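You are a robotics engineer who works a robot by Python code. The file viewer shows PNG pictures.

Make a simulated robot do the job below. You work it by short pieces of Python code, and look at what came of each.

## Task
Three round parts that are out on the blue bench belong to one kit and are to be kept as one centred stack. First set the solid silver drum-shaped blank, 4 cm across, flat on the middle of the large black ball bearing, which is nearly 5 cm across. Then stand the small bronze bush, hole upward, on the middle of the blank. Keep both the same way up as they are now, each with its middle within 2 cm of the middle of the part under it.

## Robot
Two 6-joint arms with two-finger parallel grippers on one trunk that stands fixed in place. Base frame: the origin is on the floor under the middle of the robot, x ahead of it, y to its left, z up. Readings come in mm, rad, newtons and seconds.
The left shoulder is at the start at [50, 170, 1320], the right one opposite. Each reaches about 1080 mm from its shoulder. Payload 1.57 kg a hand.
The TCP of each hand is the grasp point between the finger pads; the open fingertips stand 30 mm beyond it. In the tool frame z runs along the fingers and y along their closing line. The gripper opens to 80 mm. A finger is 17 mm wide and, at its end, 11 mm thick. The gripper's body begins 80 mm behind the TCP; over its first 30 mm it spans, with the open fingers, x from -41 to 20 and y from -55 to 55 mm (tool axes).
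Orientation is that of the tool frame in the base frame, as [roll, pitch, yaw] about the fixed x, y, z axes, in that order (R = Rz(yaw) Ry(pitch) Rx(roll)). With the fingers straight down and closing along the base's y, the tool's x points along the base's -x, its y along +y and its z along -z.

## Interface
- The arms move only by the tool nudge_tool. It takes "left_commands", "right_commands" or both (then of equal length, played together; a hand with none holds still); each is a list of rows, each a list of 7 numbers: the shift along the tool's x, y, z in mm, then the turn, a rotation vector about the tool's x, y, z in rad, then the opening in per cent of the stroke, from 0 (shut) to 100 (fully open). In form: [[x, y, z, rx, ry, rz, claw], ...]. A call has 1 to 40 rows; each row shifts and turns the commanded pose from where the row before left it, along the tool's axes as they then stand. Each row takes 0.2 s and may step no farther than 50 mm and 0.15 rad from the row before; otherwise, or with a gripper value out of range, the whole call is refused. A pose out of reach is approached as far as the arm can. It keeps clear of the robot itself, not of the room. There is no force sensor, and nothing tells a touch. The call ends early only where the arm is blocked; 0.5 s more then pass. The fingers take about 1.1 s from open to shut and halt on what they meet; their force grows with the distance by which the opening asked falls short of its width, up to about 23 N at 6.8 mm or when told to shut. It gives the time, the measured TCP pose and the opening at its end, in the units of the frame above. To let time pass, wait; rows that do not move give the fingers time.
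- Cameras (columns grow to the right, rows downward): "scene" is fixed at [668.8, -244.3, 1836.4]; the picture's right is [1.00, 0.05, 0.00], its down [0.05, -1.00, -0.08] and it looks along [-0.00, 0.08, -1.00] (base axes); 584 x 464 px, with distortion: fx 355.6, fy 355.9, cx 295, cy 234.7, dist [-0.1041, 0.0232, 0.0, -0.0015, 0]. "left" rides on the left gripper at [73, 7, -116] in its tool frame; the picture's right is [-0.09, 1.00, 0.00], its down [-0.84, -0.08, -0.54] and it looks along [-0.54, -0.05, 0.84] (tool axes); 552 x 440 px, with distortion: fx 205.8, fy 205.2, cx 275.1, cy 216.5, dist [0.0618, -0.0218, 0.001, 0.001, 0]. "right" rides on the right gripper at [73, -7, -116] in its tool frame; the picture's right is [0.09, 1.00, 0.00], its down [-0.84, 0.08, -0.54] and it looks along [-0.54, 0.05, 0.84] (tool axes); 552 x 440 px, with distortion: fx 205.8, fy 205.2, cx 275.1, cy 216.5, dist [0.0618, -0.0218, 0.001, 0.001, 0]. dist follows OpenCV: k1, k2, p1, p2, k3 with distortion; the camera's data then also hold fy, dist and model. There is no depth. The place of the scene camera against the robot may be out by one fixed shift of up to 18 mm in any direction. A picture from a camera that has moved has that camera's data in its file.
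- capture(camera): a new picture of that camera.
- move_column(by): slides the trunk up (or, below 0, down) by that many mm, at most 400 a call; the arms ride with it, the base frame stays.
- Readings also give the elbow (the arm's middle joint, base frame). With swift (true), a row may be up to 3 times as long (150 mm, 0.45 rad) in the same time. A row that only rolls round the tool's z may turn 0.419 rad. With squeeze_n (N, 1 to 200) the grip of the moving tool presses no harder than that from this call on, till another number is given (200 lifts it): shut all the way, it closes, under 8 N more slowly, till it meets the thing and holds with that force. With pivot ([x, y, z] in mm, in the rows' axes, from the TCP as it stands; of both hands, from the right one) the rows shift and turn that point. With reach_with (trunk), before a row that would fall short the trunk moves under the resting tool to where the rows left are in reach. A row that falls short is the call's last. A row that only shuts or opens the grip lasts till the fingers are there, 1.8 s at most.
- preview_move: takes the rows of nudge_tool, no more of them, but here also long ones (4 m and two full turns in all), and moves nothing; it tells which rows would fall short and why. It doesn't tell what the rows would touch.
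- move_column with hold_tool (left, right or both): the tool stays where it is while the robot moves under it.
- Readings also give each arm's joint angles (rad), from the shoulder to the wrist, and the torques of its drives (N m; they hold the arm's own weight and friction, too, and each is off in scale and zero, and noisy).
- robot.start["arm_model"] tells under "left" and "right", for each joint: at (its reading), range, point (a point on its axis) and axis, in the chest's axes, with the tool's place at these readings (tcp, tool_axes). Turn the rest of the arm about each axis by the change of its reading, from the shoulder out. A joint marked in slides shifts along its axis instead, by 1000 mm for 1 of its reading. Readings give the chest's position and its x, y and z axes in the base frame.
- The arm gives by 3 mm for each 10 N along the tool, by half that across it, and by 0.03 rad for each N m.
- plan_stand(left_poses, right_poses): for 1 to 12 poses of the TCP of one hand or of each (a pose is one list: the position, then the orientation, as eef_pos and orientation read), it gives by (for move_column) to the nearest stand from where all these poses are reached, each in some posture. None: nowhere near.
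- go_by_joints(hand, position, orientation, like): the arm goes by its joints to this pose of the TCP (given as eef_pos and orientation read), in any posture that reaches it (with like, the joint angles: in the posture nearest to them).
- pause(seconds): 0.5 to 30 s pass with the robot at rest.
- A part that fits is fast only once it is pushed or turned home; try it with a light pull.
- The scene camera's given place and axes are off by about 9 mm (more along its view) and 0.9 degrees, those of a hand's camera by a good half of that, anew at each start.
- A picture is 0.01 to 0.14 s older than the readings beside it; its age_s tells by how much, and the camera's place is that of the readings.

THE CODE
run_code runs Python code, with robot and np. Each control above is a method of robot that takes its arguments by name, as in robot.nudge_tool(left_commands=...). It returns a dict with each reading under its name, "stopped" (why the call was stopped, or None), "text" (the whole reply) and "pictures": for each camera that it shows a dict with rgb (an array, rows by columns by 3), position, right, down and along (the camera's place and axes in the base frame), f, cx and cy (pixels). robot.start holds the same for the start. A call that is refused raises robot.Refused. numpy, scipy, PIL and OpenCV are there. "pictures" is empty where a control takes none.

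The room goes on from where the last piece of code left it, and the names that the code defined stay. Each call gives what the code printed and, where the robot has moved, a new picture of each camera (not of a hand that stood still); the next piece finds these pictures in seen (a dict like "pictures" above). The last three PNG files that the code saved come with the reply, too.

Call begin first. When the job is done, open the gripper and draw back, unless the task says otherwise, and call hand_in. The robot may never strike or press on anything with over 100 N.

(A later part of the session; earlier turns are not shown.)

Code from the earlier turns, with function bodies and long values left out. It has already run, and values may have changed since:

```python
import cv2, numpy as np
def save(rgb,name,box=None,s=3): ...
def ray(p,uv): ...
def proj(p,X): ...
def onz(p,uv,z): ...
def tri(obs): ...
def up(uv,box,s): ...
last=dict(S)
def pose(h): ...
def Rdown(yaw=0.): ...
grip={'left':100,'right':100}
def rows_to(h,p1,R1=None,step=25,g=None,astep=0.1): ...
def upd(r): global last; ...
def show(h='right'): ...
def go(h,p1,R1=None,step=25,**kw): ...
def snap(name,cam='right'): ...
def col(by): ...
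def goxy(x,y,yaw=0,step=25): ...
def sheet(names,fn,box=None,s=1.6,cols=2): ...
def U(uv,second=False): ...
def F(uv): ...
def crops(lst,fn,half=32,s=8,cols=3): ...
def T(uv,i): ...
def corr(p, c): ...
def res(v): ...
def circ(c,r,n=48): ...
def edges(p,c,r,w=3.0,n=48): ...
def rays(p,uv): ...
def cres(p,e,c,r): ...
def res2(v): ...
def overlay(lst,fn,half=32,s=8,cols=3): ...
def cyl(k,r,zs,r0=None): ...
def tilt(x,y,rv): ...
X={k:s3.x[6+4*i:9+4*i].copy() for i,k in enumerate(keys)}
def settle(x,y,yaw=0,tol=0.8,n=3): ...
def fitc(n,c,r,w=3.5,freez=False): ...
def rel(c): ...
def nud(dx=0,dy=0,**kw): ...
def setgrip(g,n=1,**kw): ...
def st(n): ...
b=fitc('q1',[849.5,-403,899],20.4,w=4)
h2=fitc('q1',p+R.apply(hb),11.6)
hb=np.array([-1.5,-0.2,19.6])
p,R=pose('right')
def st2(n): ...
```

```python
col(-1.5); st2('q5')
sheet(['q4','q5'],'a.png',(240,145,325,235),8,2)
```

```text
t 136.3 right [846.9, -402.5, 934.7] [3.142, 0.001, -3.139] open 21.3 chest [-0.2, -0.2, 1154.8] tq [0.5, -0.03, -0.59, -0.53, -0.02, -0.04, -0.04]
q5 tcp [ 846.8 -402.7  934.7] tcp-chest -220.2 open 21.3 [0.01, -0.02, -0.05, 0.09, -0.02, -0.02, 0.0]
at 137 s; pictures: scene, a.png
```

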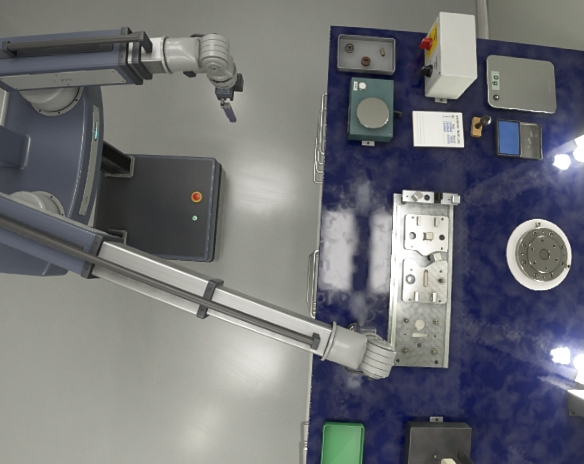

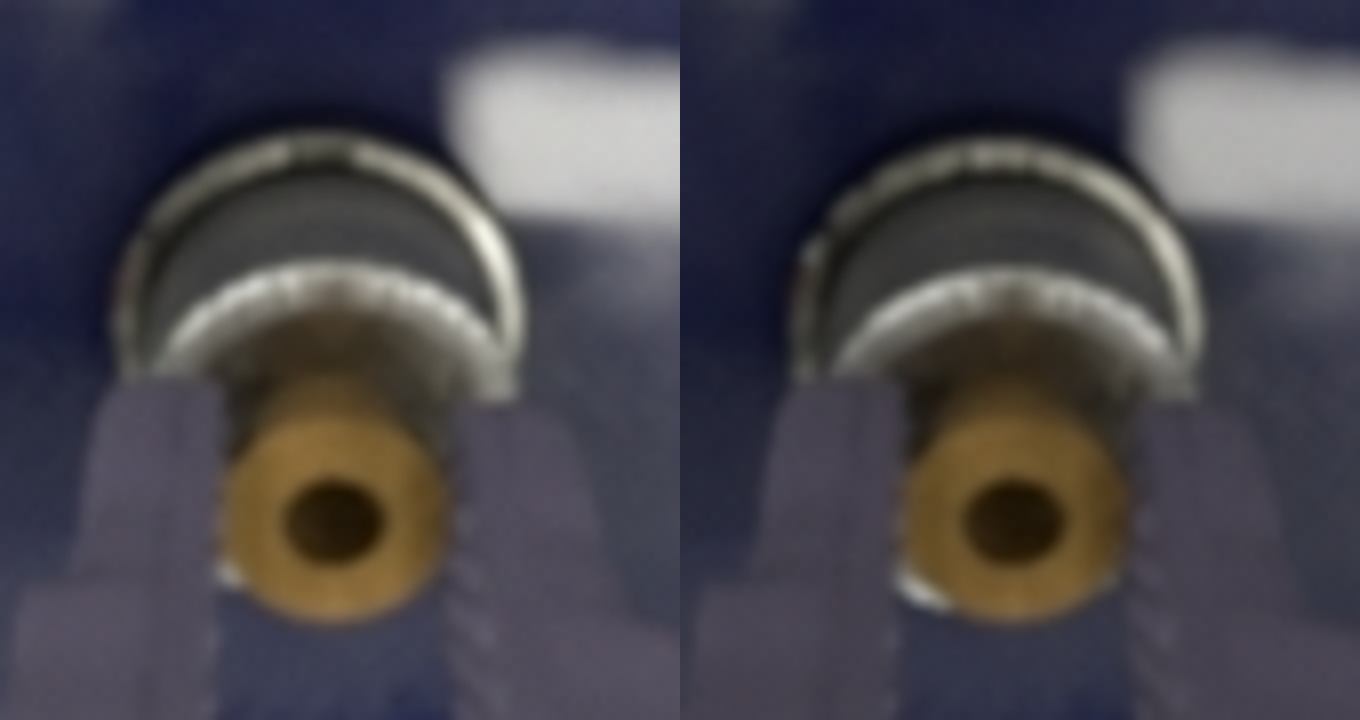

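```python
col(-1.3); st2('q6')
sheet(['q5','q6'],'a.png',(240,145,325,235),8,2)
```

```text
t 137.3 right [846.8, -402.7, 934.5] [3.142, 0.003, -3.139] open 21.3 chest [-0.4, 0.6, 1154.3] tq [0.16, -0.01, -0.29, -0.31, -0.02, -0.1, -0.01]
q6 tcp [ 846.9 -402.7  934.3] tcp-chest -220.0 open 21.3 [0.0, -0.01, -0.35, -0.29, -0.03, -0.09, 0.0]
at 138 s; pictures: scene, a.png
```

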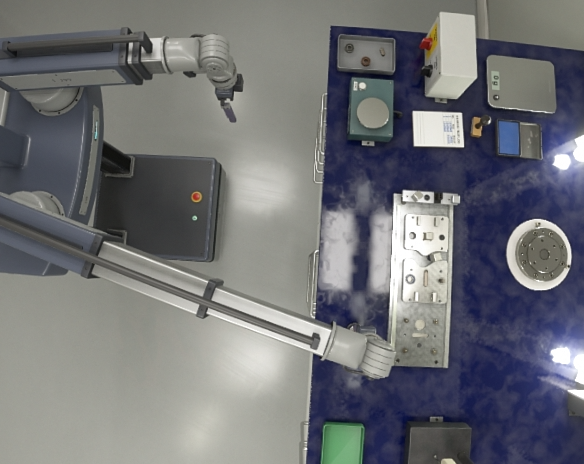

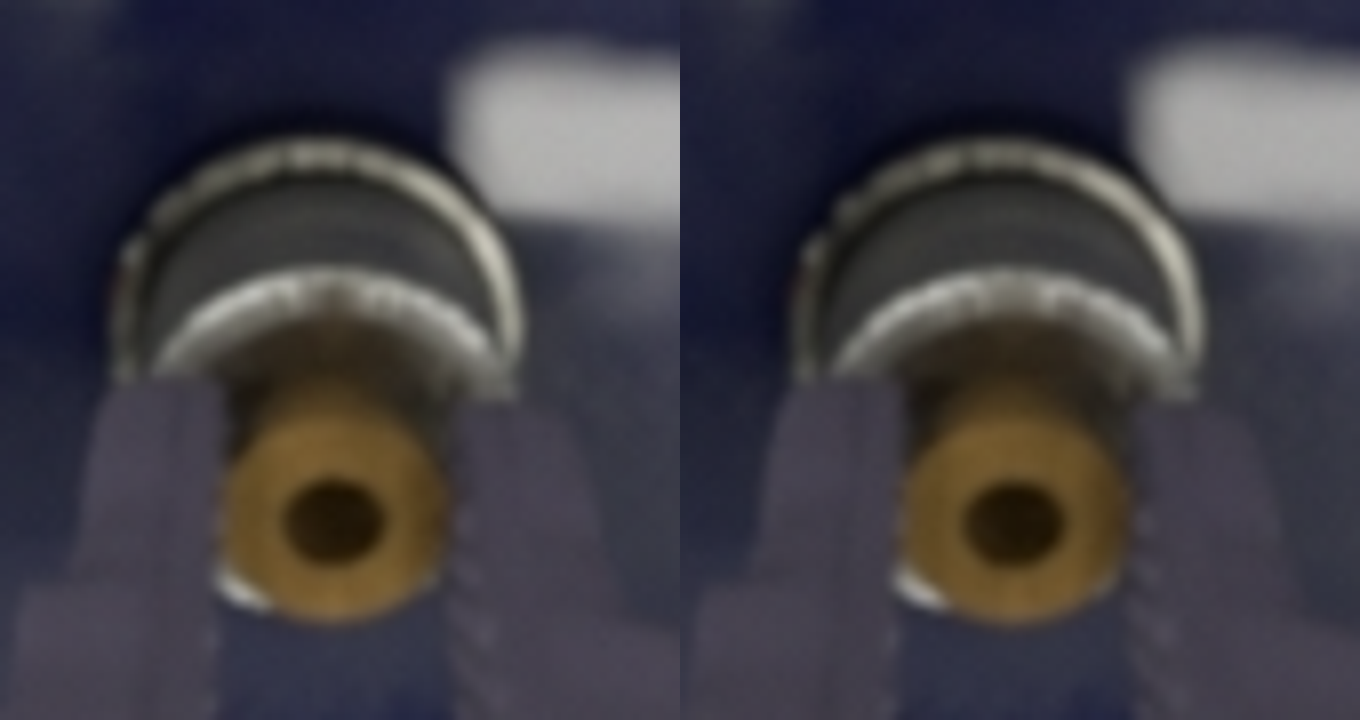

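```python
grip['right']=22
setgrip(42,5); setgrip(75,2)
snap('f0')
col(70); upd(robot.pause(seconds=0.6)); snap('f1')
setgrip(100)
goxy(790,-403,step=15); upd(robot.pause(seconds=0.6)); snap('f2')
goxy(800,-230,step=20); upd(robot.pause(seconds=0.6)); snap('f3')
goxy(700,-403,step=20); upd(robot.pause(seconds=0.6)); snap('f4')
u=np.array([848.5,-402.8,914.6]); bb=np.array([849.5,-402.7,899])
overlay([(n,bb,[(X['bear'],23.5),(bb,20),(u,11.5)]) for n in ('f0','f1','f2','f3','f4')],'a.png',half=42,s=6,cols=3)
```

```text
t 139.8 right [847.9, -402.7, 933.4] [3.14, 0.001, -3.139] open 33.9 chest [-0.4, 0.1, 1153.1] tq [0.14, -0.01, -0.28, -0.2, -0.01, 0.0, -0.01]
t 141.4 right [848.4, -402.6, 933.4] [3.14, 0.0, -3.139] open 60.1 chest [-0.4, 0.1, 1153.1] tq [-0.14, -0.02, -0.35, -0.27, -0.02, -0.02, 0.0]
t 142.9 right [847.6, -402.7, 1001.9] [3.14, 0.0, -3.139] open 60.1 chest [0.7, -1.0, 1223.4] tq [0.12, -0.02, -0.22, -0.15, 0.0, -0.04, 0.01]
t 144.6 right [847.6, -402.3, 1002.1] [3.14, 0.0, -3.139] open 80.0 chest [0.6, -1.0, 1223.5] tq [-0.05, -0.02, -0.03, 0.02, -0.02, -0.03, 0.0]
t 145.8 right [790.9, -403.5, 1001.8] [3.14, 0.001, -3.14] open 80.0 chest [0.3, -0.9, 1223.5] tq [-0.49, -0.02, 0.16, 0.2, -0.01, -0.12, 0.01]
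t 148.9 right [798.4, -227.7, 1003.1] [3.141, -0.001, 3.135] open 80.0 chest [0.5, -0.7, 1223.5] tq [-0.35, -0.01, 0.06, 0.08, 0.07, -0.03, 0.01]
t 152.1 right [699.8, -405.6, 1003.8] [3.14, 0.0, -3.14] open 80.0 chest [0.3, -1.0, 1223.5] tq [0.27, -0.01, 0.19, 0.21, -0.11, -0.05, -0.03]
at 153 s; pictures: scene, right, left, a.png
```

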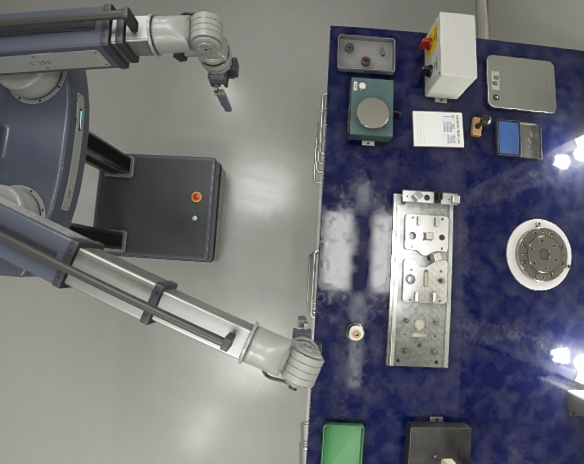

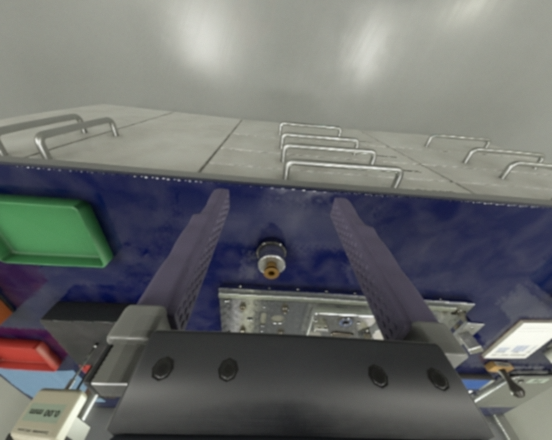

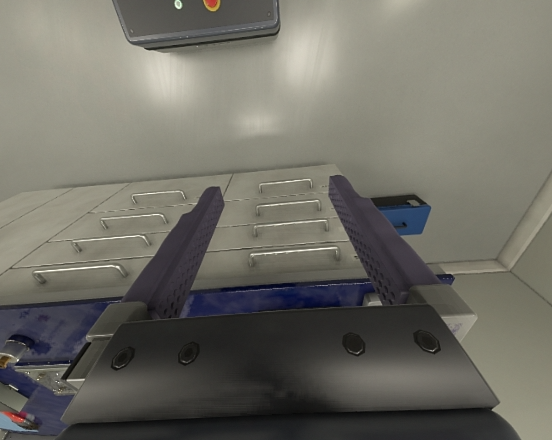

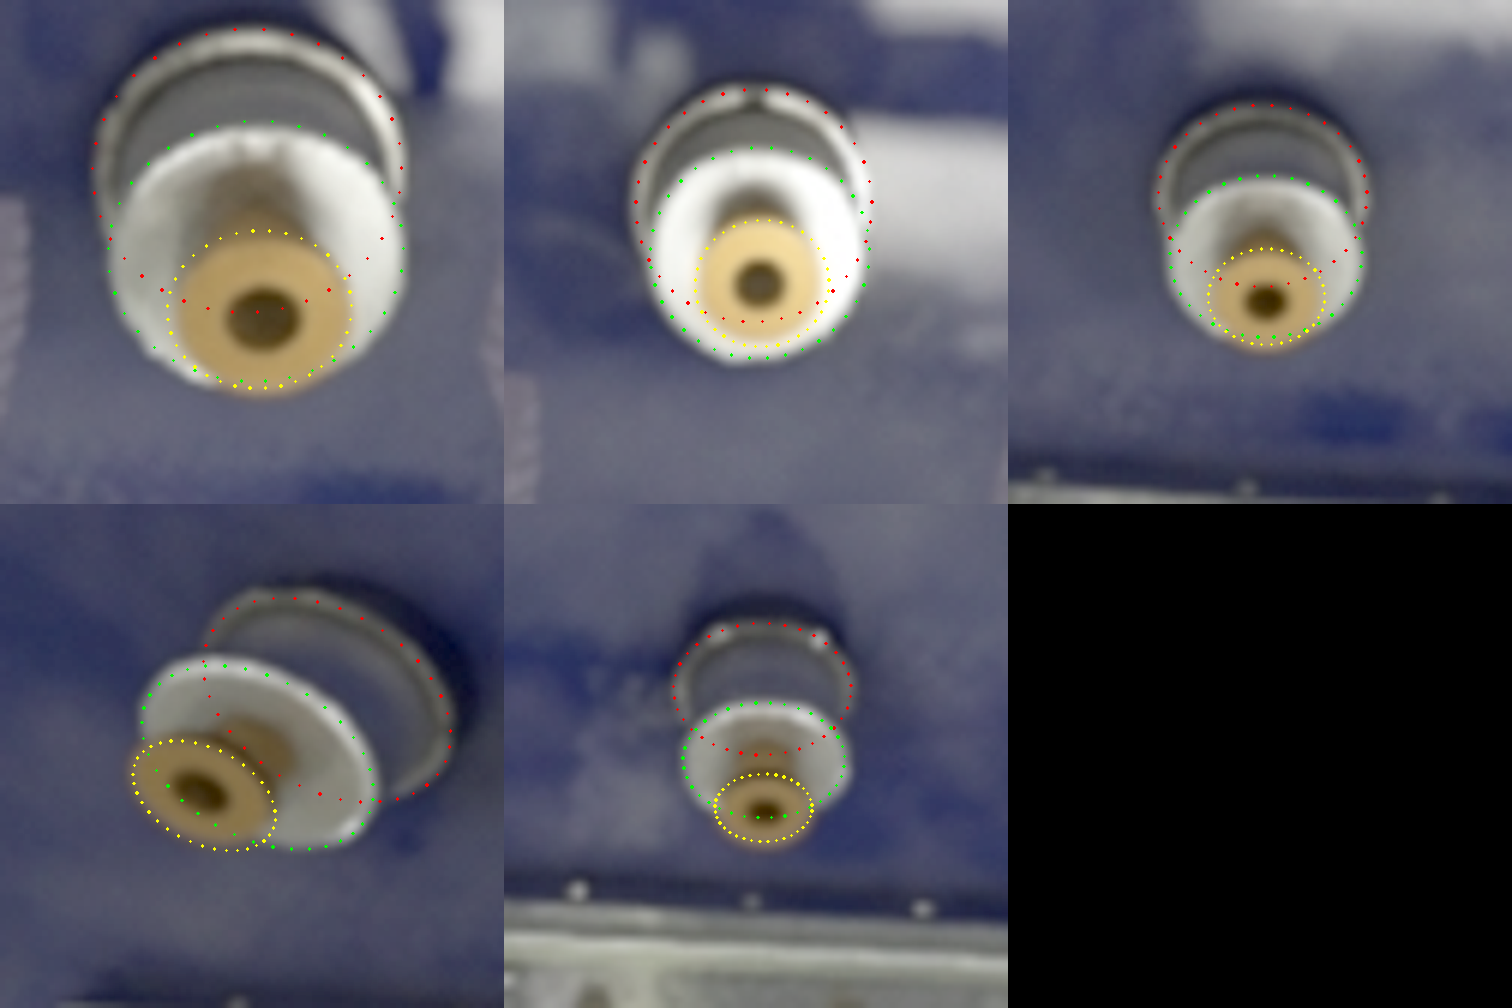

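```python
col(95)
goxy(560,-420,step=25); upd(robot.pause(seconds=4))
snap('s9','scene'); snap('f5')
sheet(['s0','s9'],'a.png',(300,0,584,464),2.5,2)
crops([('f5',bb),('s9',bb+[-15,-8,0])],'b.png',half=26,s=10,cols=2)
```

```text
t 154.3 right [701.2, -405.8, 1098.0] [3.142, 0.0, -3.14] open 80.0 chest [-0.7, -0.5, 1318.2] tq [0.26, 0.0, 0.04, 0.15, -0.01, -0.03, -0.01]
t 156.1 right [560.1, -420.0, 1097.7] [3.142, 0.0, -3.14] open 80.0 chest [-1.0, -0.5, 1318.3] tq [-0.51, 0.01, -0.15, 0.0, -0.1, -0.13, 0.04]
f5 origin 245 250
s9 origin 328 302
at 160 s; pictures: scene, right, left, a.png, b.png
```

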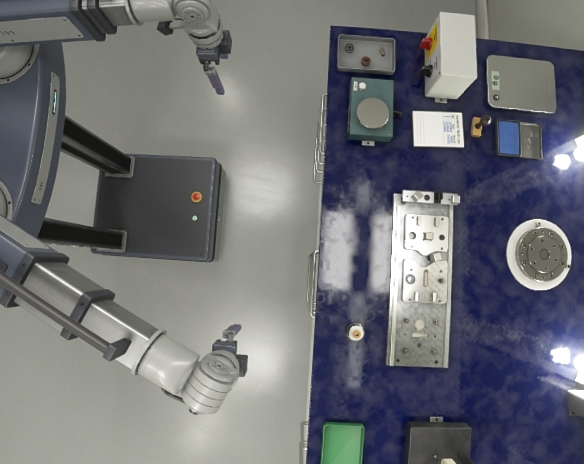

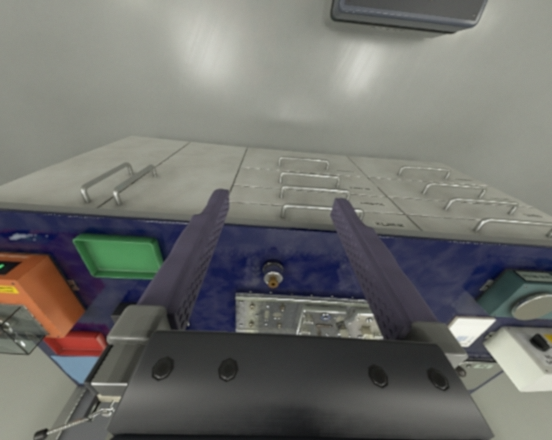

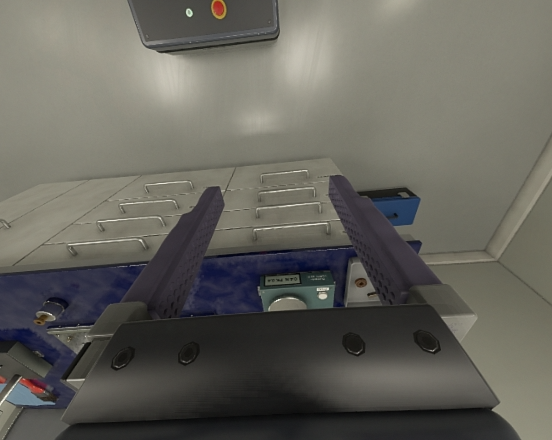

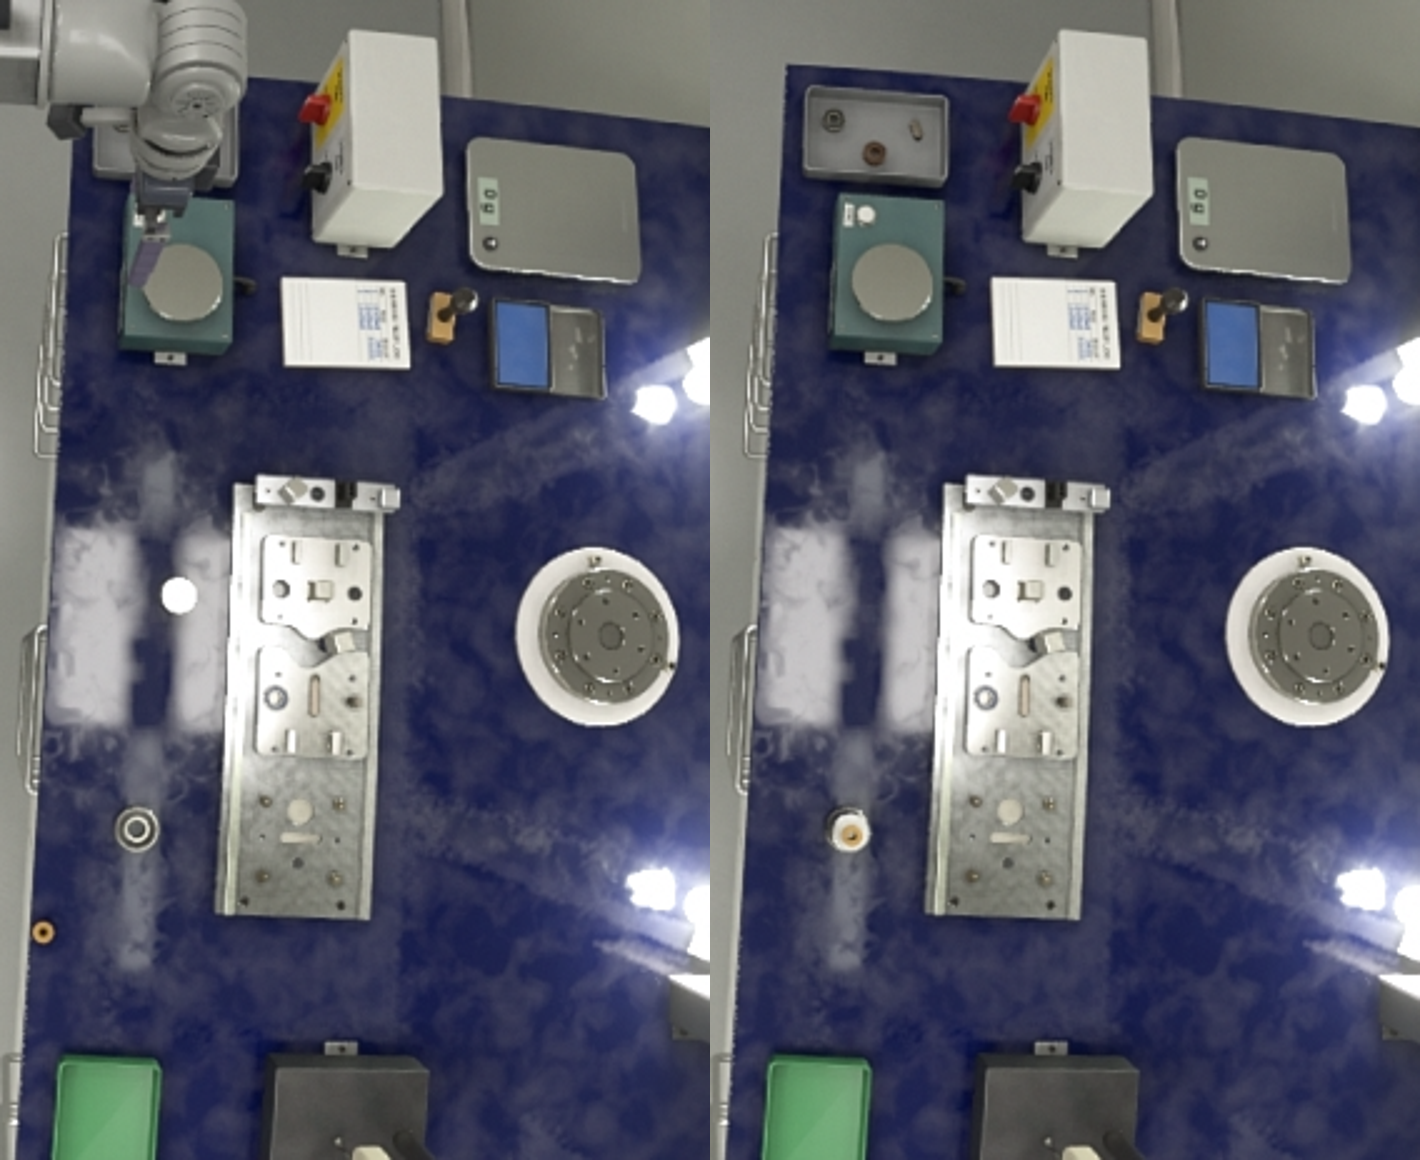

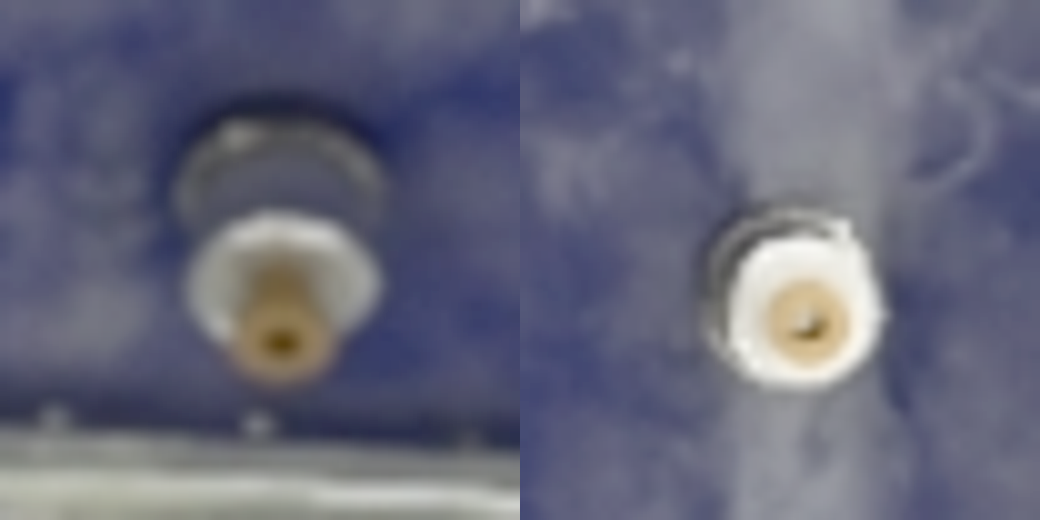

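Request:
hand_in()

```text
Handed in.
```

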